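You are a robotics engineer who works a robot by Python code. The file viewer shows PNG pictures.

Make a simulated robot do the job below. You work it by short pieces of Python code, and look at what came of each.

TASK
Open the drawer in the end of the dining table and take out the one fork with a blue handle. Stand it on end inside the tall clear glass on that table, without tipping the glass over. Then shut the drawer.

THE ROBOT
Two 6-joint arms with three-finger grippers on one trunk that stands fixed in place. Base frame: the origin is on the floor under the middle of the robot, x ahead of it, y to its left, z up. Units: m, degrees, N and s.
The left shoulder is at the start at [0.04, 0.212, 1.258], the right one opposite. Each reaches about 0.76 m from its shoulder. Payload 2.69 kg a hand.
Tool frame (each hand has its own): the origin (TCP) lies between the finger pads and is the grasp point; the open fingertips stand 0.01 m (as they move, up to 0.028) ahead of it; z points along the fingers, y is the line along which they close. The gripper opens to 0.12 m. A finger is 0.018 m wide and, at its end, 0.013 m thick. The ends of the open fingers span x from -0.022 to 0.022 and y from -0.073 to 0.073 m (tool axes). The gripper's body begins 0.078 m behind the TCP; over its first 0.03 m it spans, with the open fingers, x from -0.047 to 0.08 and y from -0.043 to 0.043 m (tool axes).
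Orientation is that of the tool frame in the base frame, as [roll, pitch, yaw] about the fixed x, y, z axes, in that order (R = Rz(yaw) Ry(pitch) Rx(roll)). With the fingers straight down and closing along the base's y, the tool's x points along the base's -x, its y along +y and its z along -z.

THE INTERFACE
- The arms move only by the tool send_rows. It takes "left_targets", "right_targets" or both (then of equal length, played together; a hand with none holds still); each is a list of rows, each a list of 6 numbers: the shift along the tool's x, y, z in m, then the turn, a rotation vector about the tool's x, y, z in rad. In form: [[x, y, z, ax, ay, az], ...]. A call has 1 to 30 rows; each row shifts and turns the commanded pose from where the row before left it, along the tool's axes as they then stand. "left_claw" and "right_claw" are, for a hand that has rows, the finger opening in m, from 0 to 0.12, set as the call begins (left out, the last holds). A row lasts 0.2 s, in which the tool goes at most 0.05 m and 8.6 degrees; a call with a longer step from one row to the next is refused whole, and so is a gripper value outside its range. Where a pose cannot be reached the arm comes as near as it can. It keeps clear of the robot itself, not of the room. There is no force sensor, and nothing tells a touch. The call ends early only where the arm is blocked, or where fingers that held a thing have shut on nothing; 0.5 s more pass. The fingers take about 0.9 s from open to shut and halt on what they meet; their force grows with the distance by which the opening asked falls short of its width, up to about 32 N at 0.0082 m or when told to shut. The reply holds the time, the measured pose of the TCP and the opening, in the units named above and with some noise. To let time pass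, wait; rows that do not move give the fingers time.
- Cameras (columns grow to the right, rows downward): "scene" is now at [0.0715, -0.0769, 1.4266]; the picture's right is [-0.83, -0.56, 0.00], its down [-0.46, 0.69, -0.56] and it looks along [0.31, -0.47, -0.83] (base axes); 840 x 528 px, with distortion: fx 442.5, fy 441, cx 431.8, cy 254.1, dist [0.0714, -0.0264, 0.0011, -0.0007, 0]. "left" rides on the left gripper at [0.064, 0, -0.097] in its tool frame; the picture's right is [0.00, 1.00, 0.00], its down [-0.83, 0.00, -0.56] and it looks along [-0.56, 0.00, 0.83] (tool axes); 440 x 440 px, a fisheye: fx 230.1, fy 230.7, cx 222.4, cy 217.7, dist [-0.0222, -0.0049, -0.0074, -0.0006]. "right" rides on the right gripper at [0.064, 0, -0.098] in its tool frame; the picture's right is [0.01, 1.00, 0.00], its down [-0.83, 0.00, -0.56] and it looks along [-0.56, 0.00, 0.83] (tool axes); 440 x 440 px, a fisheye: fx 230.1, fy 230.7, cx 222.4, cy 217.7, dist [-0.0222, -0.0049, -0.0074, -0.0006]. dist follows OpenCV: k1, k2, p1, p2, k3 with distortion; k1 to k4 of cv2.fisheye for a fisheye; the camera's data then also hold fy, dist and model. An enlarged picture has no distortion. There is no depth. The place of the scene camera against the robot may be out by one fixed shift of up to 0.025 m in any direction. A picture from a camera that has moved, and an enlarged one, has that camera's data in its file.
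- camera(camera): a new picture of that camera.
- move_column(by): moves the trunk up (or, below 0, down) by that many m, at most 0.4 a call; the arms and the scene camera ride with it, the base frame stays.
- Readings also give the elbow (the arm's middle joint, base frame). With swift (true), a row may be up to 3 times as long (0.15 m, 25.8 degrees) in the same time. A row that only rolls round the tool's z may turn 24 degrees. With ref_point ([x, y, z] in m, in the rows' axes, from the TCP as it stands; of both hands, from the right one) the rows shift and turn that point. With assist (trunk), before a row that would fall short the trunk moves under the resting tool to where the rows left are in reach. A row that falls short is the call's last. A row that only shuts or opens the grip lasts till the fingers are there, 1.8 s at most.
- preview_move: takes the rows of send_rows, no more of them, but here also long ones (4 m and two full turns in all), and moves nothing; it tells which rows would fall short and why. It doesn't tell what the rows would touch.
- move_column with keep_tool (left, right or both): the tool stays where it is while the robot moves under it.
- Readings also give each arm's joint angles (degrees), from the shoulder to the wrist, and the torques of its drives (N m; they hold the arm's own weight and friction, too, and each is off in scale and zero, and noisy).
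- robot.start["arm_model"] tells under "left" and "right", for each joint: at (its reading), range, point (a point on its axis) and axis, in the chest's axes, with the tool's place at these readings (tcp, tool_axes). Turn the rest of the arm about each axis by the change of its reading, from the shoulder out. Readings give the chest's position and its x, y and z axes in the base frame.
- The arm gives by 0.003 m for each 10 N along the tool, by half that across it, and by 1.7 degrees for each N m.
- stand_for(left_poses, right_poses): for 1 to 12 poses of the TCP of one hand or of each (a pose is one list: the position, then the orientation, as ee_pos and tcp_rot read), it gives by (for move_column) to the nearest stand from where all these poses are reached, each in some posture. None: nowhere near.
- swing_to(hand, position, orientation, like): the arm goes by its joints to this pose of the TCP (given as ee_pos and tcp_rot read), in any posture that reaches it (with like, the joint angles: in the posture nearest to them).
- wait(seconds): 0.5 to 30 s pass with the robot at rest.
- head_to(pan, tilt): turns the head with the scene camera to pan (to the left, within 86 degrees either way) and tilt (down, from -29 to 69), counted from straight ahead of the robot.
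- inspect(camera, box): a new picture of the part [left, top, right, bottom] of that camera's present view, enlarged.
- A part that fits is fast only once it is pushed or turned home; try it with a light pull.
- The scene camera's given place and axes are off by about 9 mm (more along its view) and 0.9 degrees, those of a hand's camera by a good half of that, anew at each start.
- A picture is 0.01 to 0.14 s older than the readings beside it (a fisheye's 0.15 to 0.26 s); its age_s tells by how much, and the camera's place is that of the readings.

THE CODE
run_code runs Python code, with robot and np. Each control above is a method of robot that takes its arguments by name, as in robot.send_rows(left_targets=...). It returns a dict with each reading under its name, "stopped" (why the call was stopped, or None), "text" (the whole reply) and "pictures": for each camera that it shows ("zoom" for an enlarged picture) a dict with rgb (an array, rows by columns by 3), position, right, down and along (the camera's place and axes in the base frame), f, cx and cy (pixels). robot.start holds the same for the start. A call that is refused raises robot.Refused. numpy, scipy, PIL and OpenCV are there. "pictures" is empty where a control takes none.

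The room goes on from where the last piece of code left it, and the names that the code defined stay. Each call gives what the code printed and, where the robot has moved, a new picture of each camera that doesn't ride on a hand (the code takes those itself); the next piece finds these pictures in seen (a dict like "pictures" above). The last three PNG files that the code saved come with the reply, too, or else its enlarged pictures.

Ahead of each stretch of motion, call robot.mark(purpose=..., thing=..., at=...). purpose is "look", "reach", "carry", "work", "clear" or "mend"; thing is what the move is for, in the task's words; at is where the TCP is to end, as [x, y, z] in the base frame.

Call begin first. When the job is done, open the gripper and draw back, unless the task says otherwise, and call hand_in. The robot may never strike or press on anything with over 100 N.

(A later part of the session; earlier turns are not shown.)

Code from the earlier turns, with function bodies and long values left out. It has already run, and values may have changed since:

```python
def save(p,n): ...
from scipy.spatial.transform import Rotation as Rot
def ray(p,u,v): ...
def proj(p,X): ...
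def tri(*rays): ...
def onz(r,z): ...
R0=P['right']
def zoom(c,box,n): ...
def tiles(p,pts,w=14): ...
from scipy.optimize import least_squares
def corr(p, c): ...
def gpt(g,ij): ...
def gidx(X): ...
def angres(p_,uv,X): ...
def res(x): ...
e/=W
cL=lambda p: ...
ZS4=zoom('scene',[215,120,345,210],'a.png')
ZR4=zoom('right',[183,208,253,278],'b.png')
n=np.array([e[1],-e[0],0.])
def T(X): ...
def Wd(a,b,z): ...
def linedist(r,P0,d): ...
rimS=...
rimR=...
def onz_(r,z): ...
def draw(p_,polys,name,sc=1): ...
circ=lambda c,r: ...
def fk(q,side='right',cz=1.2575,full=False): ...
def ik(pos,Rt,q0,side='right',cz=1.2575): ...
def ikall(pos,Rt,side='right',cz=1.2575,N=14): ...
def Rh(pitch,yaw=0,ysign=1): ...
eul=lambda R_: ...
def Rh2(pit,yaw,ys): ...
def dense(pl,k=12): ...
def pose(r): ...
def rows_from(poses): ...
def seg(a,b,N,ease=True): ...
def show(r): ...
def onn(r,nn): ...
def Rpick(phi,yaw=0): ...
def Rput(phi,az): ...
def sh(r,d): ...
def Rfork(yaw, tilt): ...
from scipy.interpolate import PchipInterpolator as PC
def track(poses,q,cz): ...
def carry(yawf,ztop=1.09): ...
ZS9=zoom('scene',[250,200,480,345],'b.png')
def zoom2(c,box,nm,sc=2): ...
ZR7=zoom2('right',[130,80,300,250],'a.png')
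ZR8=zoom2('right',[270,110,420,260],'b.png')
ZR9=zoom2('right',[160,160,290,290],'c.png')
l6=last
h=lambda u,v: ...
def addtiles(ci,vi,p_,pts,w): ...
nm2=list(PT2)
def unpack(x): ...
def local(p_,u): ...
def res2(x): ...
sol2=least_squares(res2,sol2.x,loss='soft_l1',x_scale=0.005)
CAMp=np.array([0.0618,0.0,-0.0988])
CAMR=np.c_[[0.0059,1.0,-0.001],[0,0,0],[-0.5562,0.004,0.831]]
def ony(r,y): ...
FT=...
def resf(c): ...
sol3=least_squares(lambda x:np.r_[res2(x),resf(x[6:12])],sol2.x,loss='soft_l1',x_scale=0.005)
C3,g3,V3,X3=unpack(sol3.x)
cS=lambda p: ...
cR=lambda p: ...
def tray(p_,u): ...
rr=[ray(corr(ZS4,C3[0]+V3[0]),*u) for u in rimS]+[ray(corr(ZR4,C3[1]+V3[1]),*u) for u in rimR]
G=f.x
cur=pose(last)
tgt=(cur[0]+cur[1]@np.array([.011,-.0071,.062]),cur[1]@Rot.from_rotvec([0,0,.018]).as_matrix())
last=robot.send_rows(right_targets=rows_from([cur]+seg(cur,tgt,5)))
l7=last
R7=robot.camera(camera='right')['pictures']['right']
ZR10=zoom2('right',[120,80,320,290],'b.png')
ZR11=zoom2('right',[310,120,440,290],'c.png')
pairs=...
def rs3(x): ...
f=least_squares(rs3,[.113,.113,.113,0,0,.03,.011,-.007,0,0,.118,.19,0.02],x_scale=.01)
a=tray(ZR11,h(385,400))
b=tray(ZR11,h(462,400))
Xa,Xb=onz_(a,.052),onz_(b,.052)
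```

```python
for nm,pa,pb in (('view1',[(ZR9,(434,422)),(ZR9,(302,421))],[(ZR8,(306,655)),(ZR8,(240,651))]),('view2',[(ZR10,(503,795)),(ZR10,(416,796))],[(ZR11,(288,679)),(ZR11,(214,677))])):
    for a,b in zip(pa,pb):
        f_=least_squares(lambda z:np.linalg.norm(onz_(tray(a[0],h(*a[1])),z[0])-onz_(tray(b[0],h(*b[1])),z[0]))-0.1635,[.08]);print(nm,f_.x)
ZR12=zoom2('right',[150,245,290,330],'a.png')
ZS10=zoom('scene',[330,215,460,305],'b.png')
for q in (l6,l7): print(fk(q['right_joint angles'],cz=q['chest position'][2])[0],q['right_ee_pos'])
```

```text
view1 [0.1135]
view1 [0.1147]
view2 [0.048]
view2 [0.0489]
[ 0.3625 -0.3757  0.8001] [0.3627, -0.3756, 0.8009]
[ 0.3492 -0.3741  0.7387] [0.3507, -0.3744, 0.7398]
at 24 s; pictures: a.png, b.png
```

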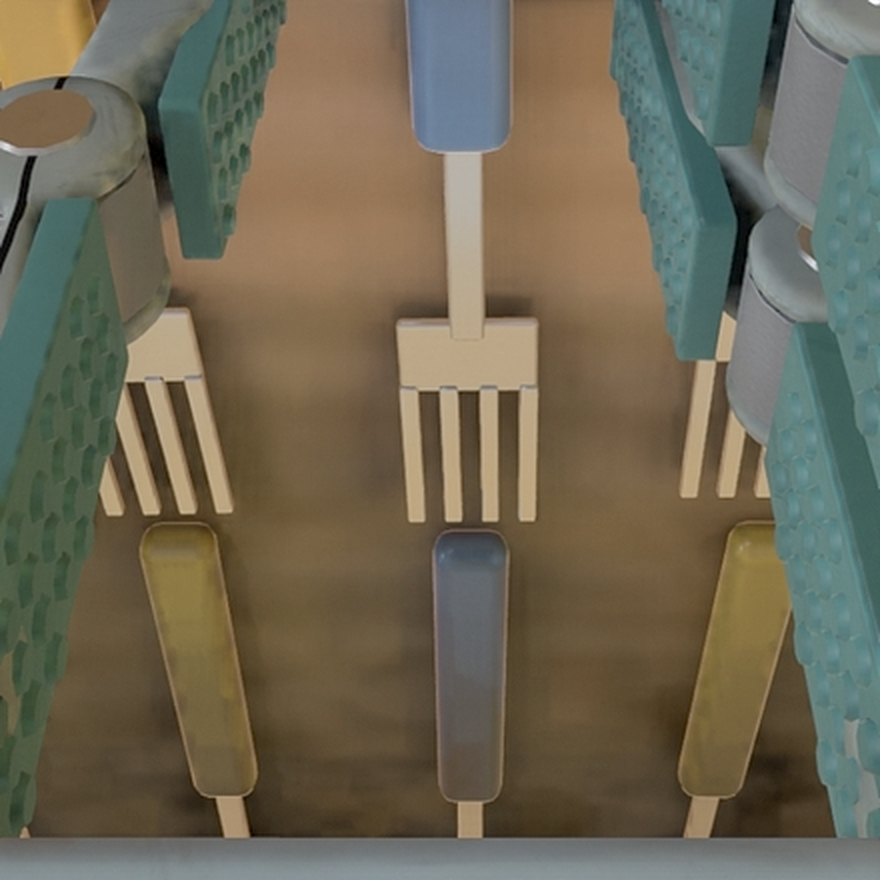

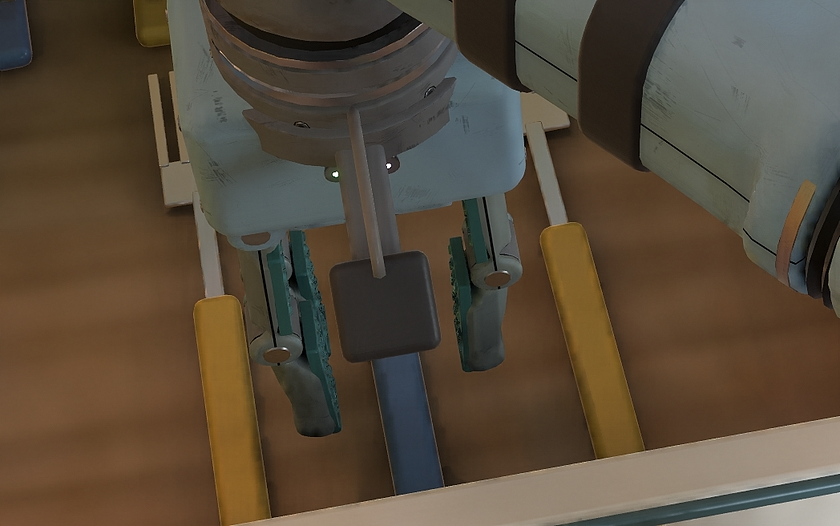

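```python
z9=cS(ZS9)
obs={ # scene, view1, view2, height class
'3hl':((463,153),(ZR9,(434,422)),(ZR12,(538,321)),0),'3hr':((508,147),(ZR9,(302,421)),(ZR12,(397,322)),0),
'3tl':((453,75),(ZR9,(420,638)),(ZR12,(528,520)),1),'3tr':((491,69),(ZR9,(315,637)),(ZR12,(416,520)),1),
'3j':((497,209),(ZR9,(368,237)),(ZR12,(463,152)),2),'2tr':((398,95),(ZR9,(574,616)),(ZR12,(689,496)),1),
'4hl':((574,139),None,(ZR12,(188,311)),0),'4tl':((558.5,62),None,(ZR12,(224,511)),1),'4j':((612,194),(ZR7,(206,611)),None,2),
'1hl':((147,207),(ZR8,(306,655)),(ZR11,(288,679)),0),'1hr':((194,202),(ZR8,(240,651)),(ZR11,(214,677)),0),
'1tl':((148,125),(ZR8,(250,759)),(ZR11,(220,782)),1),'1tr':((189,120),(ZR8,(198,757)),(ZR11,(162,781)),1),'1j':((171,268),(ZR8,(318,562)),(ZR11,(308,588)),2),
'3e':(None,(ZR7,(450,167)),(ZR10,(447,248)),3),'4e':(None,(ZR7,(122,140)),(ZR10,(96,237)),3),'2e':(None,(ZR7,(731,131)),(ZR10,(753,197)),3),'1e':(None,(ZR8,(480,221)),(ZR11,(538,212)),3)}
ks=list(obs); P1,P2=pose(l6),pose(l7)
pre_={k:(None if v[0] is None else ray(z9,*v[0]),[None if o is None else tray(o[0],h(*o[1])) for o in v[1:3]],v[3]) for k,v in obs.items()}
tipsS=[(ray(cS(ZS10),462,371),np.array([.009,-.0189,.0275])),(ray(cS(ZS10),341,431),np.array([.022,.0189,.0275]))]
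def pz(x): return [(P_[0]+x[i*6:i*6+3],Rot.from_rotvec(x[i*6+3:i*6+6]).as_matrix()@P_[1]) for i,P_ in enumerate((P1,P2))]
def ar(o,d,X): ee=X-o;return ee/np.linalg.norm(ee)-d/np.linalg.norm(d)
def rs4(x):
    ps=pz(x);zc=x[12:16];so=x[16:19];XY=x[19:].reshape(-1,2);r=[]
    for k,xy in zip(ks,XY):
        s_,vs,c=pre_[k];X=np.r_[xy,zc[c]]
        if s_ is not None: r+=list(ar(s_[0]+so,s_[1],X)/0.0005)
        for (pp,RR),v in zip(ps,vs):
            if v is not None: r+=list(ar(pp+RR@v[0],RR@v[1],X)/0.0012)
    for s_,Xt in tipsS: r+=list(ar(s_[0]+so,s_[1],ps[1][0]+ps[1][1]@Xt)/0.0015)
    r+=list(x[:12]/np.array([.0012]*3+[.008,.008,.02]+[.0012]*3+[.008,.008,.02]));r+=list(so/.004)
    return np.array(r)
xy0=[]
for k in ks:
    s_,vs,c=pre_[k]; xy0+=list((onz_(s_,.688) if s_ is not None else onz_((P1[0]+P1[1]@vs[0][0],P1[1]@vs[0][1]),.688))[:2])
f=least_squares(rs4,np.r_[np.zeros(12),[.688]*4,np.zeros(3),xy0],x_scale=.005,loss='soft_l1')
print(f.x[:19],np.sqrt(np.mean(f.fun**2)));tz=pz(f.x)[1][0][2];print('below TCP: head,tip,junction,end',tz-f.x[12:16])
for k,xy in zip(ks,f.x[19:].reshape(-1,2)):
    if k[0]=='3': print(k,T(np.r_[xy,.69]))
pp,RR=pz(f.x)[1]
def w2(p_,u): o,d=tray(p_,h(*u)); return pp+RR@o,RR@d
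# floor: wall/floor corner line, seen in scene (ZS9) and hand view
ln=[w2(ZR11,(737,128)),w2(ZR11,(450,530))]+[sh(ray(z9,*u),f.x[16:19]) for u in ((104,200),(106,400))]
g_=least_squares(lambda x:[linedist(r_,Wd(x[0],0,x[1]),n+x[2]*e) for r_ in ln],[-.16,.68,0]);print('floor line',g_.x,g_.fun,tz-g_.x[1])
```

```text
[ 0.0001  0.      0.001  -0.0194 -0.0138  0.0238 -0.0002  0.0001 -0.0008 -0.002   0.0065 -0.0092  0.6894  0.6917  0.6897  0.6861  0.0007 -0.0007
 -0.0008] 0.4681751191054501
below TCP: head,tip,junction,end [0.0496 0.0473 0.0493 0.0528]
3hl [0.0222 0.0348 0.69  ]
3hr [0.0458 0.0347 0.69  ]
3tl [ 0.0234 -0.0165  0.69  ]
3tr [ 0.0443 -0.0166  0.69  ]
3j [0.0343 0.0723 0.69  ]
3e [0.0346 0.1706 0.69  ]
floor line [-0.163   0.6852 -0.0069] [ 0.0002 -0.0002  0.0001 -0.0001] 0.053796693991899014
at 24 s; pictures: none, as the robot has not moved
```

```python
robot.mark(purpose='reach',thing='fork with a blue handle',at=[last['right_ee_pos'][0],last['right_ee_pos'][1],.714])
last=robot.send_rows(right_targets=[[0,0,.010,0,0,-.004],[0,0,.009,0,0,-.004],[0,0,.0066,0,0,-.002]]);show(last)
last=robot.send_rows(right_targets=[[0]*6],right_claw=0.0);show(last)
l8=last
R8=robot.camera(camera='right')['pictures']['right']
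draw(R8,[],'a.png',2)
ZR13=zoom2('right',[130,110,320,345],'b.png')
ZS11=zoom('scene',[310,200,480,330],'c.png')
```

```text
stopped None T [0.0323 0.1261 0.7155] [-179.6, 0.4, 134.9] w 0.0378 q [10.6, 25.0, 0.0, 75.6, 24.2, -87.5, 39.1] tq [6.09, 4.64, 0.03, 3.05, 0.33, -0.18, 0.01] cz 1.2263
stopped None T [0.033  0.1252 0.715 ] [-179.9, 0.3, 134.8] w 0.0149 q [10.7, 25.0, 0.0, 75.4, 24.3, -87.3, 39.0] tq [6.26, 5.48, 0.03, 3.27, -0.26, -0.26, 0.04] cz 1.2262
at 25 s; pictures: scene, a.png, b.png, c.png
```

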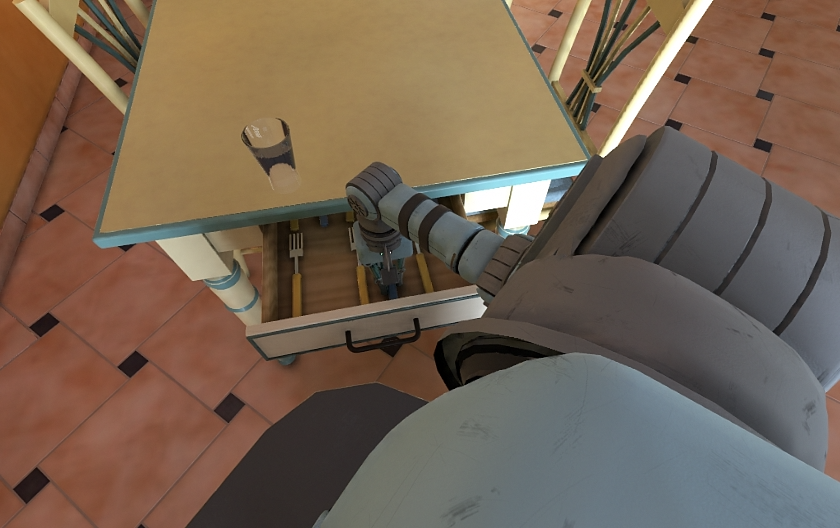

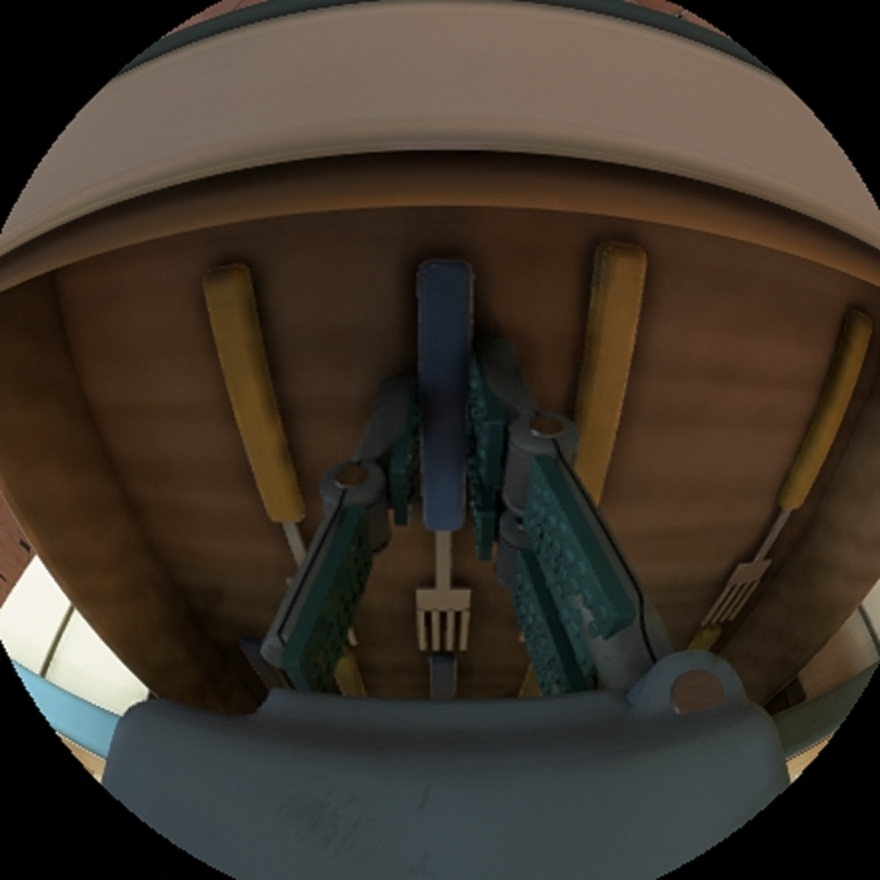

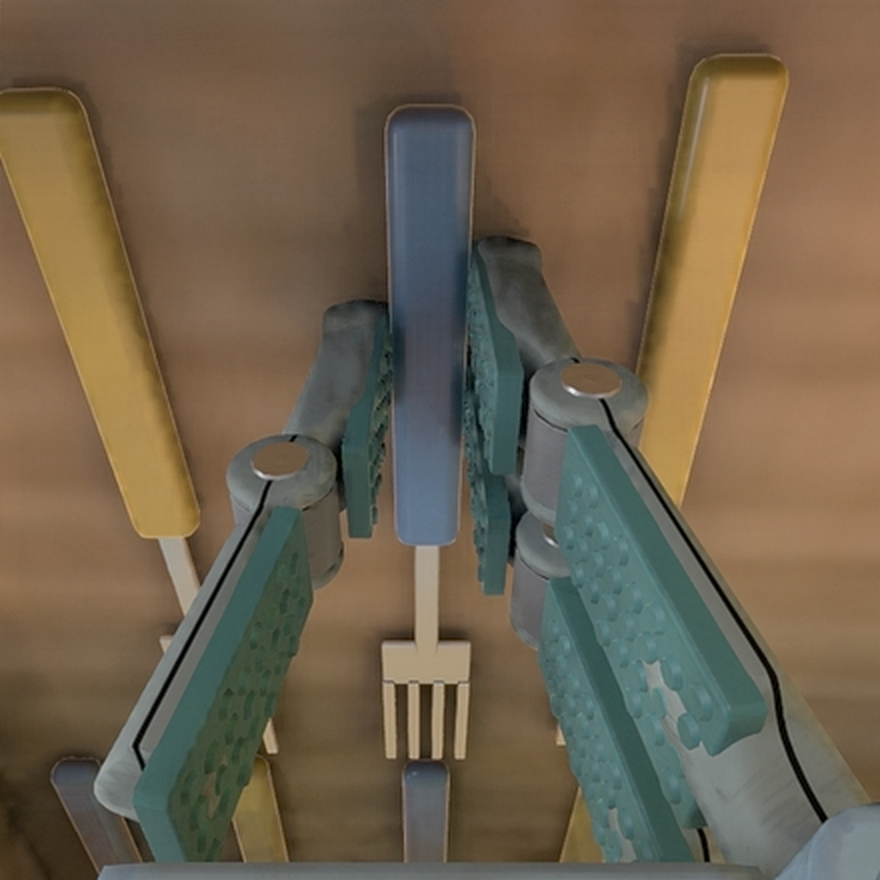

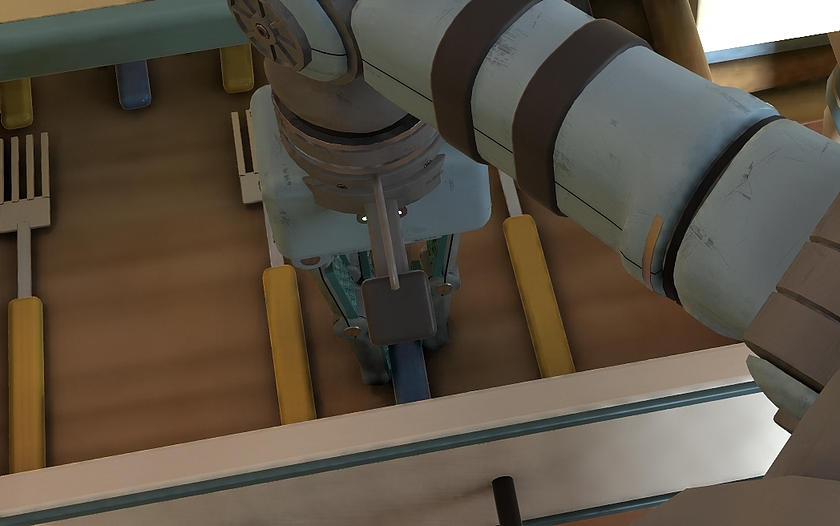

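```python
cur=pose(last);cz=last['chest position'][2]
TIP=np.array([-.143,0,.024]);END=np.array([.046,0,.025])
yawf=-112
Rf=Rfork(yawf,90); pf=T(np.array([G[0],G[1],G[2]+.03])-Rf@TIP); t0_=T(cur[0])
K=np.array([[0,*t0_,0,0],[3,t0_[0],t0_[1]+.004,.742,-3,1],[9,.015,.135,.79,-42,17],[15,-.005,.13,.925,-70,42],[21,-.055,.065,1.06,-97,72],[27,*pf,yawf,90]])
fpc=PC(K[:,0],K[:,1:]); cp=[cur]+[(Wd(*v[:3]),Rfork(*v[3:])) for v in fpc(np.arange(1,28))]
tr=track(cp,np.array(last['right_joint angles']),cz)
for i,((p_,R_),q) in enumerate(zip(cp,tr)):
    print(i,'tcp',T(p_).round(3),'tip',T(p_+R_@TIP).round(3),'end',T(p_+R_@END).round(3),'dG',round(np.linalg.norm((p_+R_@TIP)[:2]-G[:2]),3),'blk',T(p_+R_@[-.085,0,-.11]).round(2),q[[0,1,3,4,5,6,7]].round(0))
rw=np.array(rows_from(cp));print(np.degrees(np.linalg.norm(rw[:,3:],axis=1)).max(),np.linalg.norm(rw[:,:3],axis=1).max())
print(robot.preview_move(right_targets=rw.tolist()+[[-.045,0,0,0,0,0]]*3)['text'])
```

```text
0 tcp [0.033 0.125 0.715] tip [ 0.034 -0.018  0.692] end [0.033 0.171 0.69 ] dG 0.154 blk [0.03 0.04 0.83] [ 11.  25.  76.  24. -87.  39.   0.]
1 tcp [0.033 0.127 0.724] tip [ 0.034 -0.016  0.7  ] end [0.033 0.173 0.699] dG 0.154 blk [0.03 0.04 0.83] [ 10.  26.  78.  26. -90.  40.   0.]
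2 tcp [0.033 0.128 0.733] tip [ 0.037 -0.015  0.708] end [0.032 0.174 0.709] dG 0.157 blk [0.04 0.04 0.84] [ 10.  27.  80.  26. -92.  42.   0.]
3 tcp [0.033 0.129 0.742] tip [ 0.04  -0.013  0.716] end [0.031 0.176 0.718] dG 0.161 blk [0.04 0.04 0.85] [ 10.  27.  82.  28. -94.  44.   0.]
4 tcp [0.032 0.13  0.75 ] tip [ 0.048 -0.011  0.721] end [0.027 0.177 0.726] dG 0.169 blk [0.04 0.04 0.86] [ 11.  28.  83.  29. -96.  48.   0.]
5 tcp [0.03  0.132 0.757] tip [ 0.059 -0.006  0.722] end [0.02  0.178 0.735] dG 0.181 blk [0.05 0.04 0.86] [ 12.  29.  82.  31. -98.  54.   0.]
6 tcp [0.026 0.133 0.764] tip [0.073 0.002 0.722] end [0.01  0.179 0.744] dG 0.197 blk [0.06 0.04 0.86] [ 13.  30.  81.  35. -99.  61.   0.]
7 tcp [0.022 0.134 0.771] tip [0.086 0.013 0.722] end [-0.001  0.178  0.754] dG 0.212 blk [0.07 0.04 0.86] [ 14.  31.  80.  40. -99.  69.   0.]
8 tcp [0.018 0.135 0.779] tip [0.096 0.026 0.722] end [-0.011  0.176  0.766] dG 0.226 blk [0.08 0.05 0.87] [ 14.  33.  80.  45. -99.  77.   0.]
9 tcp [0.015 0.135 0.79 ] tip [0.102 0.039 0.725] end [-0.019  0.173  0.78 ] dG 0.236 blk [0.09 0.05 0.87] [ 14.  35.  80.  51. -98.  83.   0.]
10 tcp [0.012 0.135 0.805] tip [0.104 0.05  0.733] end [-0.026  0.17   0.798] dG 0.242 blk [0.1  0.05 0.88] [ 13.  38.  82.  57. -97.  89.   0.]
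11 tcp [0.009 0.134 0.826] tip [0.104 0.06  0.745] end [-0.032  0.166  0.822] dG 0.247 blk [0.11 0.06 0.89] [ 12.  41.  84.  65. -96.  95.   0.]
12 tcp [0.006 0.134 0.85 ] tip [0.102 0.071 0.76 ] end [-0.038  0.162  0.85 ] dG 0.249 blk [0.11 0.06 0.91] [ 11.  45.  86.  73. -93. 101.   0.]
13 tcp [0.003 0.133 0.875] tip [0.097 0.081 0.777] end [-0.043  0.158  0.879] dG 0.25 blk [0.12 0.07 0.92] [  9.  50.  89.  82. -89. 107.   0.]
14 tcp [-0.001  0.131  0.901] tip [0.089 0.09  0.795] end [-0.048  0.153  0.909] dG 0.249 blk [0.12 0.08 0.94] [  6.  55.  91.  90. -83. 111.   0.]
15 tcp [-0.005  0.13   0.925] tip [0.08  0.099 0.812] end [-0.053  0.147  0.937] dG 0.246 blk [0.12 0.08 0.95] [  2.  61.  94.  99. -75. 114.   0.]
16 tcp [-0.011  0.126  0.95 ] tip [0.066 0.105 0.829] end [-0.059  0.139  0.966] dG 0.239 blk [0.12 0.09 0.96] [ -3.  67.  97. 108. -65. 116.   0.]
17 tcp [-0.019  0.118  0.977] tip [0.049 0.105 0.85 ] end [-0.066  0.126  0.998] dG 0.227 blk [0.12 0.09 0.98] [ -8.  74.  99. 119. -54. 115.   0.]
18 tcp [-0.028  0.106  1.005] tip [0.028 0.101 0.871] end [-0.074  0.111  1.03 ] dG 0.209 blk [0.11 0.09 0.99] [-14.  82. 100. 134. -42. 109.   0.]
19 tcp [-0.038  0.093  1.03 ] tip [0.006 0.092 0.892] end [-0.081  0.094  1.059] dG 0.188 blk [0.1  0.09 1.  ] [-21.  90. 101. 158. -32.  94.   1.]
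20 tcp [-0.047  0.079  1.049] tip [-0.015  0.081  0.908] end [-0.087  0.076  1.082] dG 0.165 blk [0.09 0.09 1.01] [-20.  89. 101. 164. -29.  90.   1.]
21 tcp [-0.055  0.065  1.06 ] tip [-0.034  0.068  0.917] end [-0.093  0.06   1.096] dG 0.143 blk [0.07 0.08 1.01] [-13.  82. 101. 152. -27. 100.   0.]
22 tcp [-0.062  0.051  1.066] tip [-0.05   0.053  0.921] end [-0.097  0.044  1.104] dG 0.122 blk [0.06 0.07 1.01] [ -7.  75. 100. 140. -27. 109.   0.]
23 tcp [-0.069  0.035  1.07 ] tip [-0.066  0.036  0.925] end [-0.102  0.028  1.111] dG 0.099 blk [0.05 0.06 1.01] [ -2.  69.  98. 132. -27. 114.   0.]
24 tcp [-0.076  0.018  1.074] tip [-0.08   0.017  0.929] end [-0.106  0.01   1.117] dG 0.075 blk [0.04 0.05 1.  ] [  3.  63.  95. 127. -28. 116.   0.]
25 tcp [-0.082 -0.     1.077] tip [-0.094 -0.004  0.933] end [-0.11  -0.01   1.121] dG 0.051 blk [0.03 0.04 1.  ] [  7.  58.  91. 123. -29. 116.   0.]
26 tcp [-0.088 -0.02   1.079] tip [-0.106 -0.026  0.936] end [-0.114 -0.029  1.124] dG 0.025 blk [0.02 0.02 1.  ] [ 12.  54.  86. 121. -30. 114.   0.]
27 tcp [-0.094 -0.041  1.08 ] tip [-0.117 -0.05   0.937] end [-0.118 -0.05   1.126] dG 0.0 blk [0.01 0.   1.  ] [ 17.  50.  80. 120. -33. 110.   0.]
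8.761994463466849 0.031204659286497526
every row is in reach
at 25 s; pictures: scene
```

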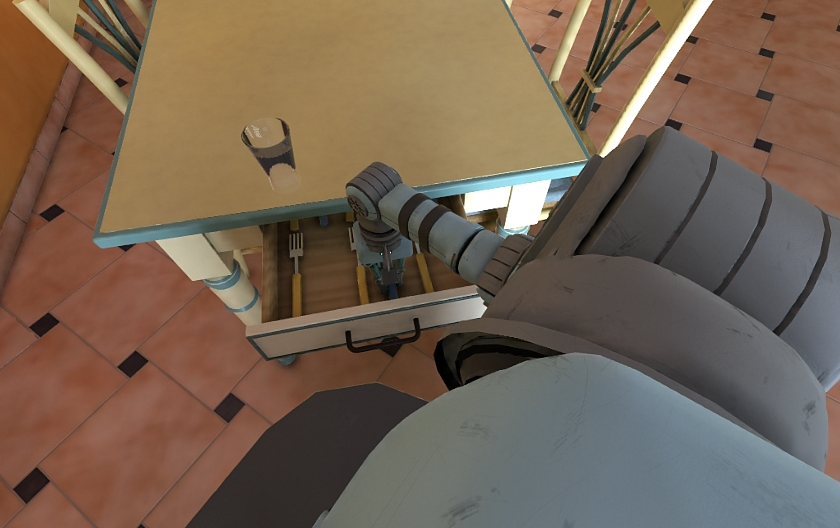

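```python
K=np.array([[0,*t0_,0,0],[3,t0_[0],t0_[1]+.004,.742,-3,1],[10,.008,.134,.79,-42,17],[16,-.045,.12,.925,-70,42],[23,-.092,.055,1.06,-99,74],[29,*pf,yawf,90]])
fpc=PC(K[:,0],K[:,1:]); cp=[cur]+[(Wd(*v[:3]),Rfork(*v[3:])) for v in fpc(np.arange(1,30))]
tr=track(cp,np.array(last['right_joint angles']),cz)
for i,((p_,R_),q) in enumerate(zip(cp,tr)):
    if i%2: print(i,'tip',T(p_+R_@TIP).round(3),'end',T(p_+R_@END).round(3),'dG',round(np.linalg.norm((p_+R_@TIP)[:2]-G[:2]),3),q[[0,1,3,4,5,6,7]].round(0))
rw=np.array(rows_from(cp));print(np.degrees(np.linalg.norm(rw[:,3:],axis=1)).max(),np.linalg.norm(rw[:,:3],axis=1).max())
pv=robot.preview_move(right_targets=rw.tolist()+[[-.135,0,0,0,0,0]])['text'];print(pv)
if pv.startswith('every'):
    robot.mark(purpose='carry',thing='fork with a blue handle',at=cp[-1][0].tolist())
    last=robot.send_rows(right_targets=rw[:3].tolist());show(last)
    ZR14=zoom2('right',[130,110,320,345],'b.png')
```

```text
1 tip [ 0.034 -0.016  0.7  ] end [0.033 0.173 0.7  ] dG 0.154 [ 10.  26.  78.  26. -90.  40.   0.]
3 tip [ 0.04  -0.013  0.716] end [0.031 0.176 0.718] dG 0.161 [ 10.  27.  82.  28. -94.  44.   0.]
5 tip [ 0.055 -0.008  0.723] end [0.022 0.178 0.733] dG 0.177 [ 11.  28.  83.  31. -97.  52.   0.]
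7 tip [0.076 0.006 0.722] end [0.004 0.178 0.748] dG 0.201 [ 14.  30.  81.  36. -99.  64.   0.]
9 tip [0.092 0.027 0.723] end [-0.017  0.175  0.767] dG 0.222 [ 15.  32.  79.  45. -99.  77.   0.]
11 tip [0.094 0.048 0.732] end [-0.036  0.169  0.797] dG 0.232 [ 15.  36.  80.  55. -98.  89.   0.]
13 tip [0.079 0.067 0.761] end [-0.06   0.159  0.85 ] dG 0.227 [ 16.  41.  84.  68. -96. 101.   0.]
15 tip [0.054 0.083 0.796] end [-0.084  0.145  0.91 ] dG 0.215 [ 15.  47.  88.  82. -90. 113.   0.]
17 tip [0.025 0.094 0.827] end [-0.101  0.128  0.963] dG 0.201 [ 12.  53.  92.  93. -78. 122.   0.]
19 tip [-0.012  0.093  0.862] end [-0.116  0.105  1.019] dG 0.177 [  9.  59.  96. 102. -63. 128.   0.]
21 tip [-0.049  0.08   0.896] end [-0.127  0.077  1.068] dG 0.146 [  6.  62.  99. 107. -48. 132.   0.]
23 tip [-0.076  0.058  0.916] end [-0.128  0.049  1.097] dG 0.115 [  5.  62. 100. 110. -37. 131.   0.]
25 tip [-0.093  0.028  0.925] end [-0.125  0.02   1.111] dG 0.081 [  6.  59.  97. 113. -32. 127.   0.]
27 tip [-0.107 -0.008  0.933] end [-0.121 -0.013  1.121] dG 0.042 [ 11.  55.  90. 116. -30. 120.   0.]
29 tip [-0.117 -0.05   0.937] end [-0.118 -0.05   1.126] dG 0.0 [ 17.  50.  80. 120. -33. 110.   0.]
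7.461807981817429 0.02837599480617032
every row is in reach
stopped None T [0.0337 0.1303 0.7405] [-179.7, -1.1, 132.4] w 0.0149 q [9.9, 27.0, 0.0, 82.0, 27.1, -93.8, 43.9] tq [8.26, 5.45, -0.08, 3.54, 0.0, -0.13, -0.01] cz 1.2268
at 26 s; pictures: scene, b.png
```

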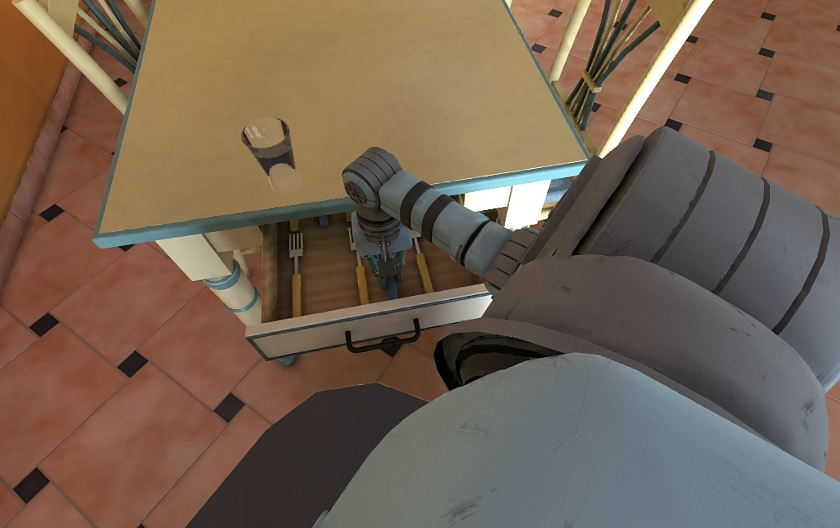

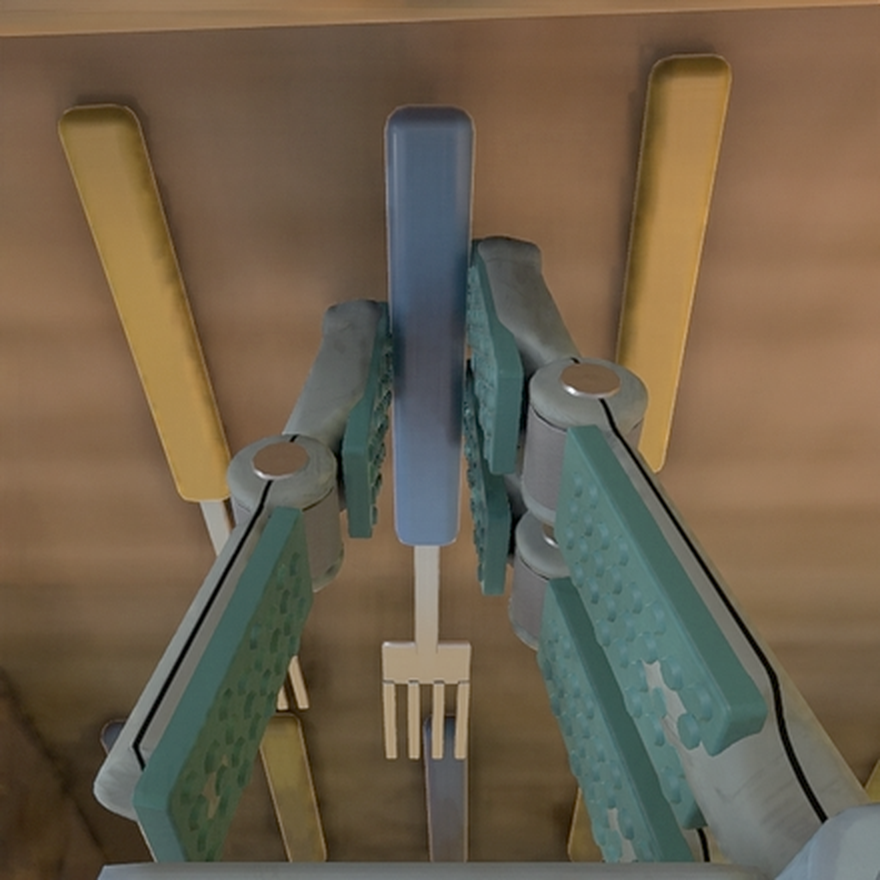

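```python
robot.mark(purpose='carry',thing='fork with a blue handle',at=cp[-1][0].tolist())
last=robot.send_rows(right_targets=rows_from([pose(last)]+cp[4:]));show(last)
l9=last
R9=robot.camera(camera='right')['pictures']['right']
pp,RR=pose(last)
draw(cR(R9),[circ(G[:3],G[3]),[pp+RR@TIP]],'a.png',2)
ZR15=zoom2('right',[130,110,320,345],'b.png')
ZS12=zoom('scene',[100,0,420,200],'c.png')
draw(cS(ZS12),[circ(G[:3],G[3]),[pp+RR@TIP],[pp+RR@END],[G[:3]]],'c.png')
```

```text
stopped None T [-0.093  -0.041   1.0809] [-70.0, -89.9, -87.0] w 0.0149 q [17.0, 49.8, 0.0, 80.6, 120.4, -32.0, 110.7] tq [9.65, 8.48, 0.0, 3.34, 0.75, 0.45, -0.04] cz 1.2268
at 32 s; pictures: scene, a.png, b.png, c.png
```

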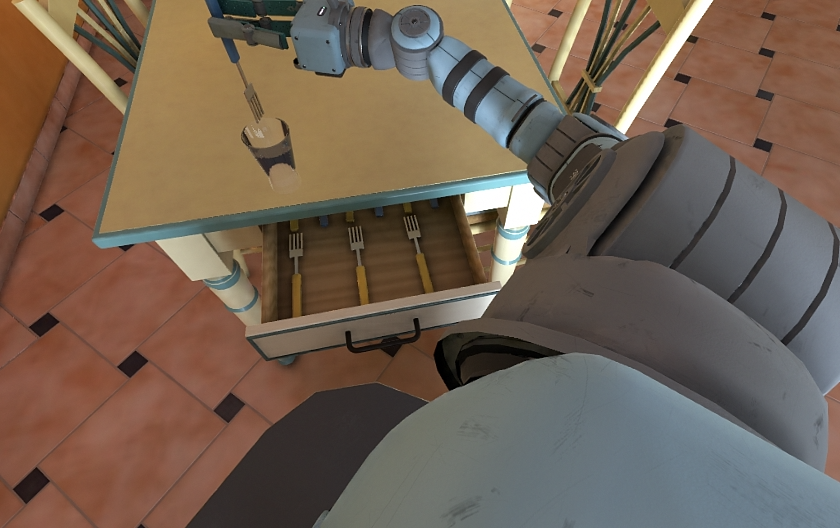

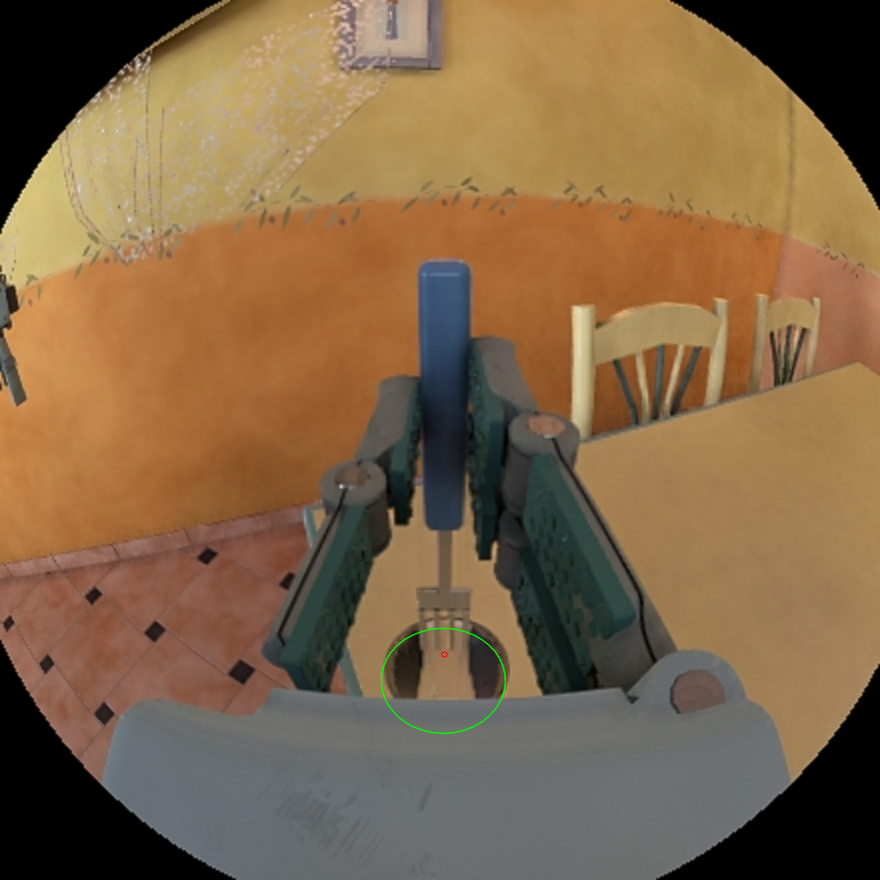

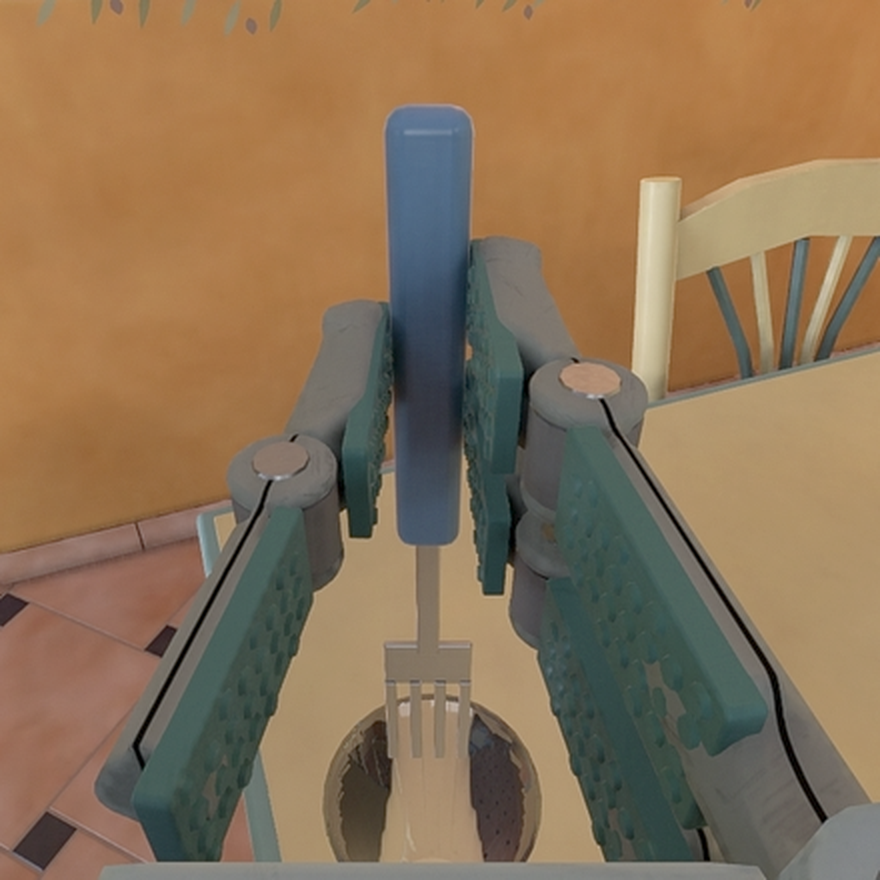

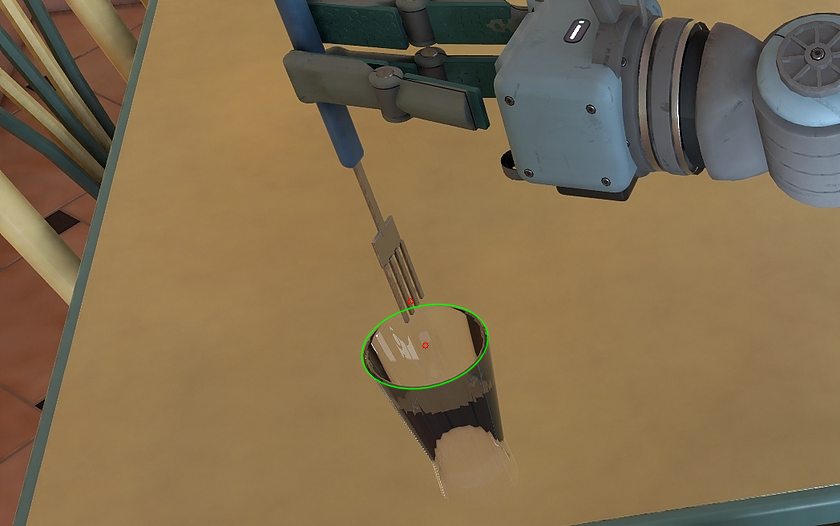

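```python
rim3=[(322,805),(330,765),(350,728),(384,703),(430,694),(476,703),(512,730),(534,768),(541,810),(530,858),(335,858)]
def onx(r,x): o,d=r; return o+d*(x-o[0])/d[0]
rr=[tray(ZR15,h(*u)) for u in rim3]
f=least_squares(lambda x:[np.linalg.norm(onx(r,x[0])[1:]-x[1:])-G[3] for r in rr],[-.173,0,.024]);print('rim in tool',f.x,np.abs(f.fun).max());rimT=f.x
print('world',pp+RR@rimT,G)
print('tip tool',onz_(tray(ZR15,h(428,758)),.0225))
X=tri(ray(cS(ZS12),414,309),ray(cR(ZR15),*h(428,758)));print('tip',X,RR.T@(X[0]-pp))
Y=tri(ray(cS(ZS12),*proj(cS(ZS12),G[:3])),(pp+RR@rr[0][0],RR@(rimT-rr[0][0])/np.linalg.norm(rimT-rr[0][0])));print('rim',Y,RR.T@(Y[0]-pp))
J=tri(ray(cS(ZS12),356,164),ray(cR(ZR15),*h(428,546)));print('junction',J,RR.T@(J[0]-pp))
ZS13=zoom2('scene',[205,105,345,200],'a.png',1)
```

```text
rim in tool [-0.1699  0.0018  0.0266] 0.00043191401732242674
world [ 0.5833 -0.3923  0.9111] [ 0.5807 -0.3906  0.907   0.036 ]
tip tool [-0.1428  0.0006  0.0225]
tip (array([ 0.5828, -0.3915,  0.9326]), [0.0026, 0.0026]) [-0.1483  0.0009  0.0265]
rim (array([ 0.5851, -0.3919,  0.9045]), [0.0014, 0.0014]) [-0.1764  0.0022  0.0284]
junction (array([ 0.5824, -0.3911,  1.0249]), [0.0035, 0.0035]) [-0.056   0.0002  0.0263]
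at 32 s; pictures: a.png
```

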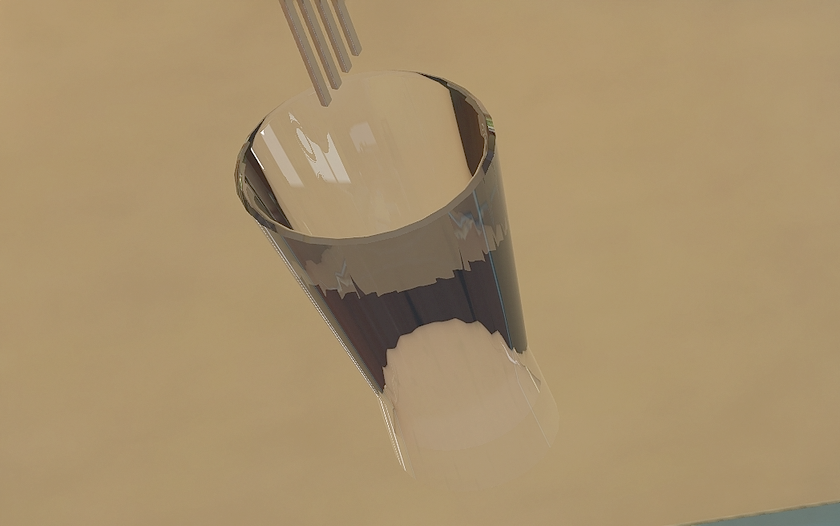

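```python
cur=pose(last);pp,RR=cur
TIP=np.array([-.143,.0006,.0225])
tip0=pp+RR@TIP; tip1=tip0+RR@np.array([0,.0012,.003])-np.array([0,0,.120])
N=12;t=np.arange(1,N+1)/N;s_=np.sin(t*np.pi/2)*0.5+0.5*(0.5-0.5*np.cos(np.pi*t))
path=[cur]
for a in s_:
    R_=RR@Rot.from_euler('y',-8*a,degrees=True).as_matrix(); path.append((tip0+(tip1-tip0)*a-R_@TIP,R_))
print(path[-1],tip1)
rw=rows_from(path);pv=robot.preview_move(right_targets=rw)['text'];print(pv)
print(track(path,np.array(last['right_joint angles']),cz)[::3].round(0))
if pv.startswith('every') and path[-1][1][2,2]<0:
    robot.mark(purpose='carry',thing='fork with a blue handle',at=path[-1][0].tolist())
    last=robot.send_rows(right_targets=rw);show(last)
    ZR16=zoom2('right',[130,110,320,345],'b.png')
    ZS14=zoom2('scene',[180,60,400,200],'a.png',1)
    ZS15=zoom2('scene',[205,105,345,200],'c.png',1)
```

```text
(array([ 0.5799, -0.3934,  0.9627]), array([[ 0.1282,  0.3907,  0.9115],
       [ 0.0527, -0.9205,  0.3872],
       [ 0.9903, -0.0016, -0.1386]])) [ 0.5823 -0.3927  0.8179]
every row is in reach
[[ 17.  50.   0.  80. 120. -32. 111.   0.]
 [ 18.  46.   0.  76. 118. -35. 108.   0.]
 [ 20.  42.   0.  69. 116. -38. 104.   0.]
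 [ 22.  39.   0.  62. 114. -40.  99.   0.]
 [ 23.  37.   0.  59. 114. -41.  96.   0.]]
stopped None T [-0.1151 -0.0522  0.9632] [-178.8, -82.2, 22.2] w 0.0149 q [23.9, 37.3, 0.0, 58.2, 114.6, -42.2, 95.4] tq [11.23, 8.09, 0.04, 4.73, 1.08, 0.19, -0.08] cz 1.2268
at 35 s; pictures: scene, b.png, a.png, c.png
```

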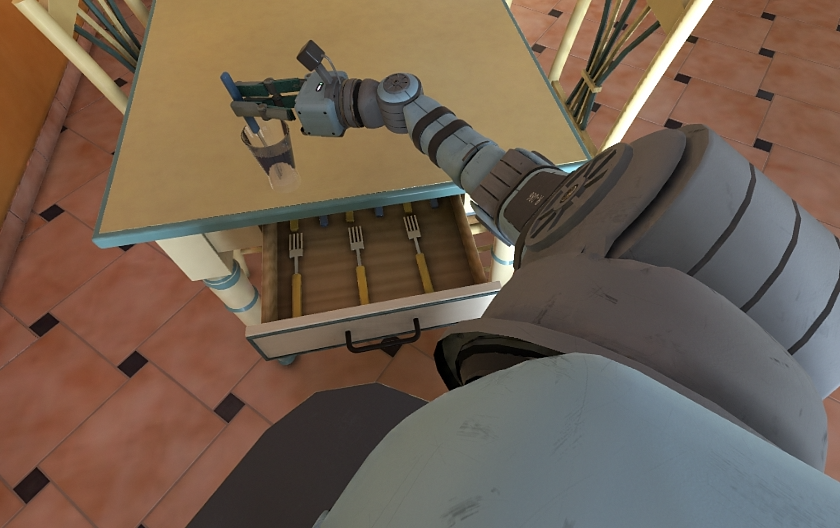

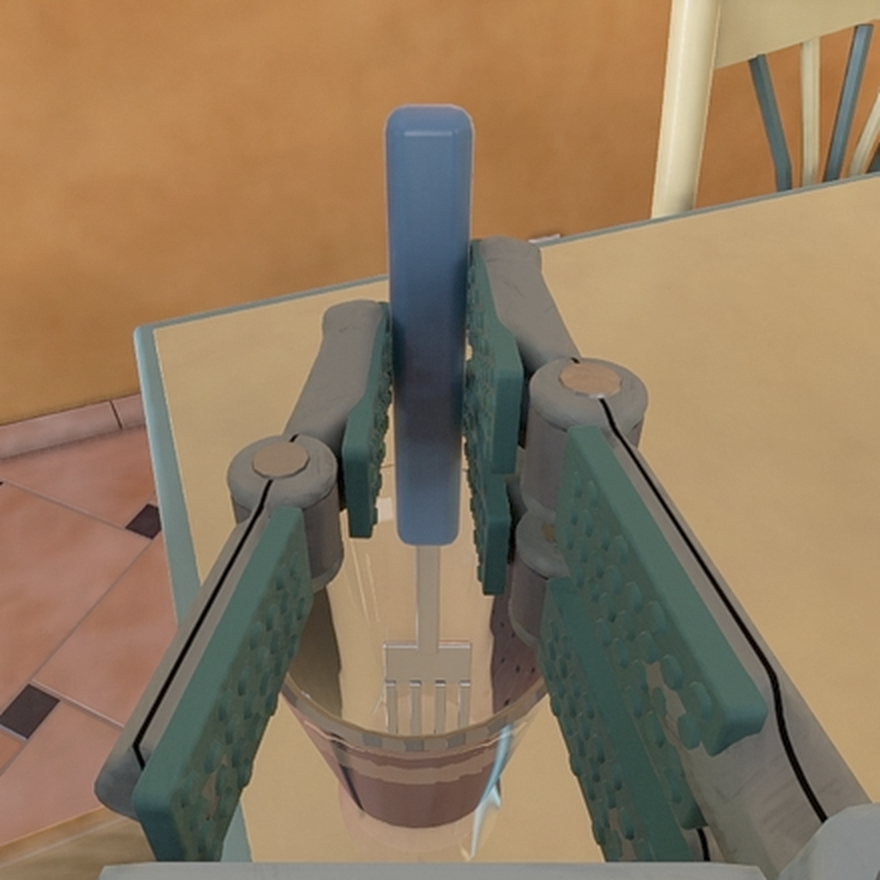

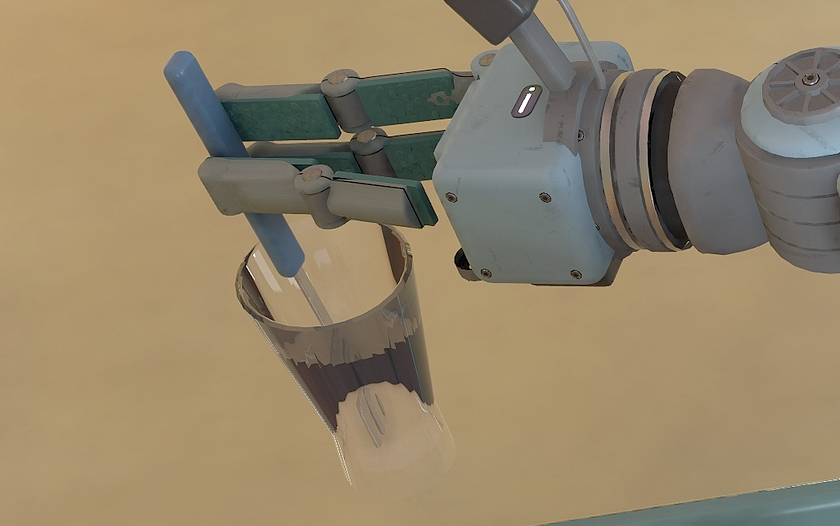

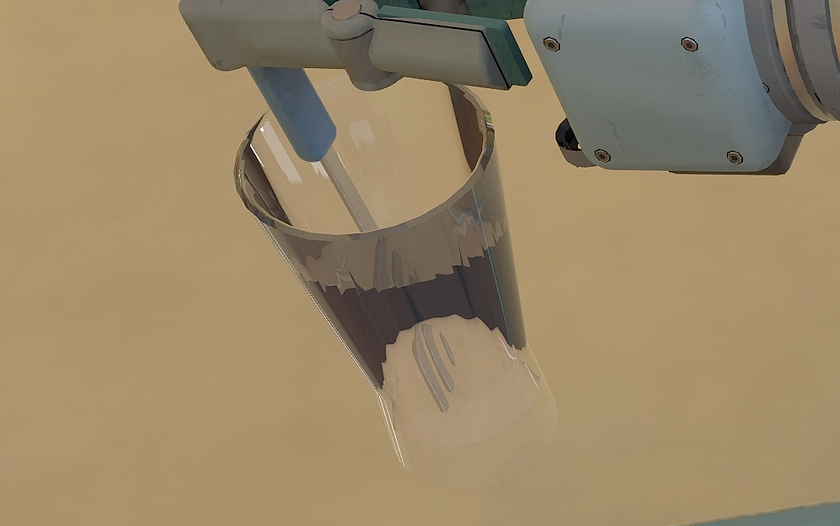

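```python
cur=pose(last)
robot.mark(purpose='carry',thing='fork with a blue handle',at=(cur[0]-[0,0,.005]).tolist())
last=robot.send_rows(right_targets=rows_from([cur]+seg(cur,(cur[0]-[0,0,.005],cur[1]),2,False)));show(last)
ZR17=zoom2('right',[130,110,320,345],'c.png')
robot.mark(purpose='clear',thing='fork with a blue handle',at=last['right_ee_pos'] if isinstance(last['right_ee_pos'],list) else list(last['right_ee_pos']))
last=robot.send_rows(right_targets=[[0]*6],right_claw=0.055);show(last)
ZR18=zoom2('right',[130,110,320,345],'b.png')
ZS16=zoom2('scene',[180,60,400,200],'a.png',1)
```

```text
stopped None T [-0.1135 -0.051   0.9611] [178.7, -82.6, 24.7] w 0.0149 q [24.1, 37.0, 0.0, 57.1, 115.6, -42.5, 93.6] tq [6.22, 5.69, 0.01, 1.76, -0.39, -0.19, 0.11] cz 1.2275
stopped None T [-0.1147 -0.0511  0.9572] [180.0, -82.3, 23.5] w 0.0542 q [24.1, 36.8, 0.0, 56.9, 115.5, -42.5, 93.4] tq [10.92, 7.89, 0.03, 4.38, 1.0, 0.01, -0.01] cz 1.2275
at 37 s; pictures: scene, c.png, b.png, a.png
```

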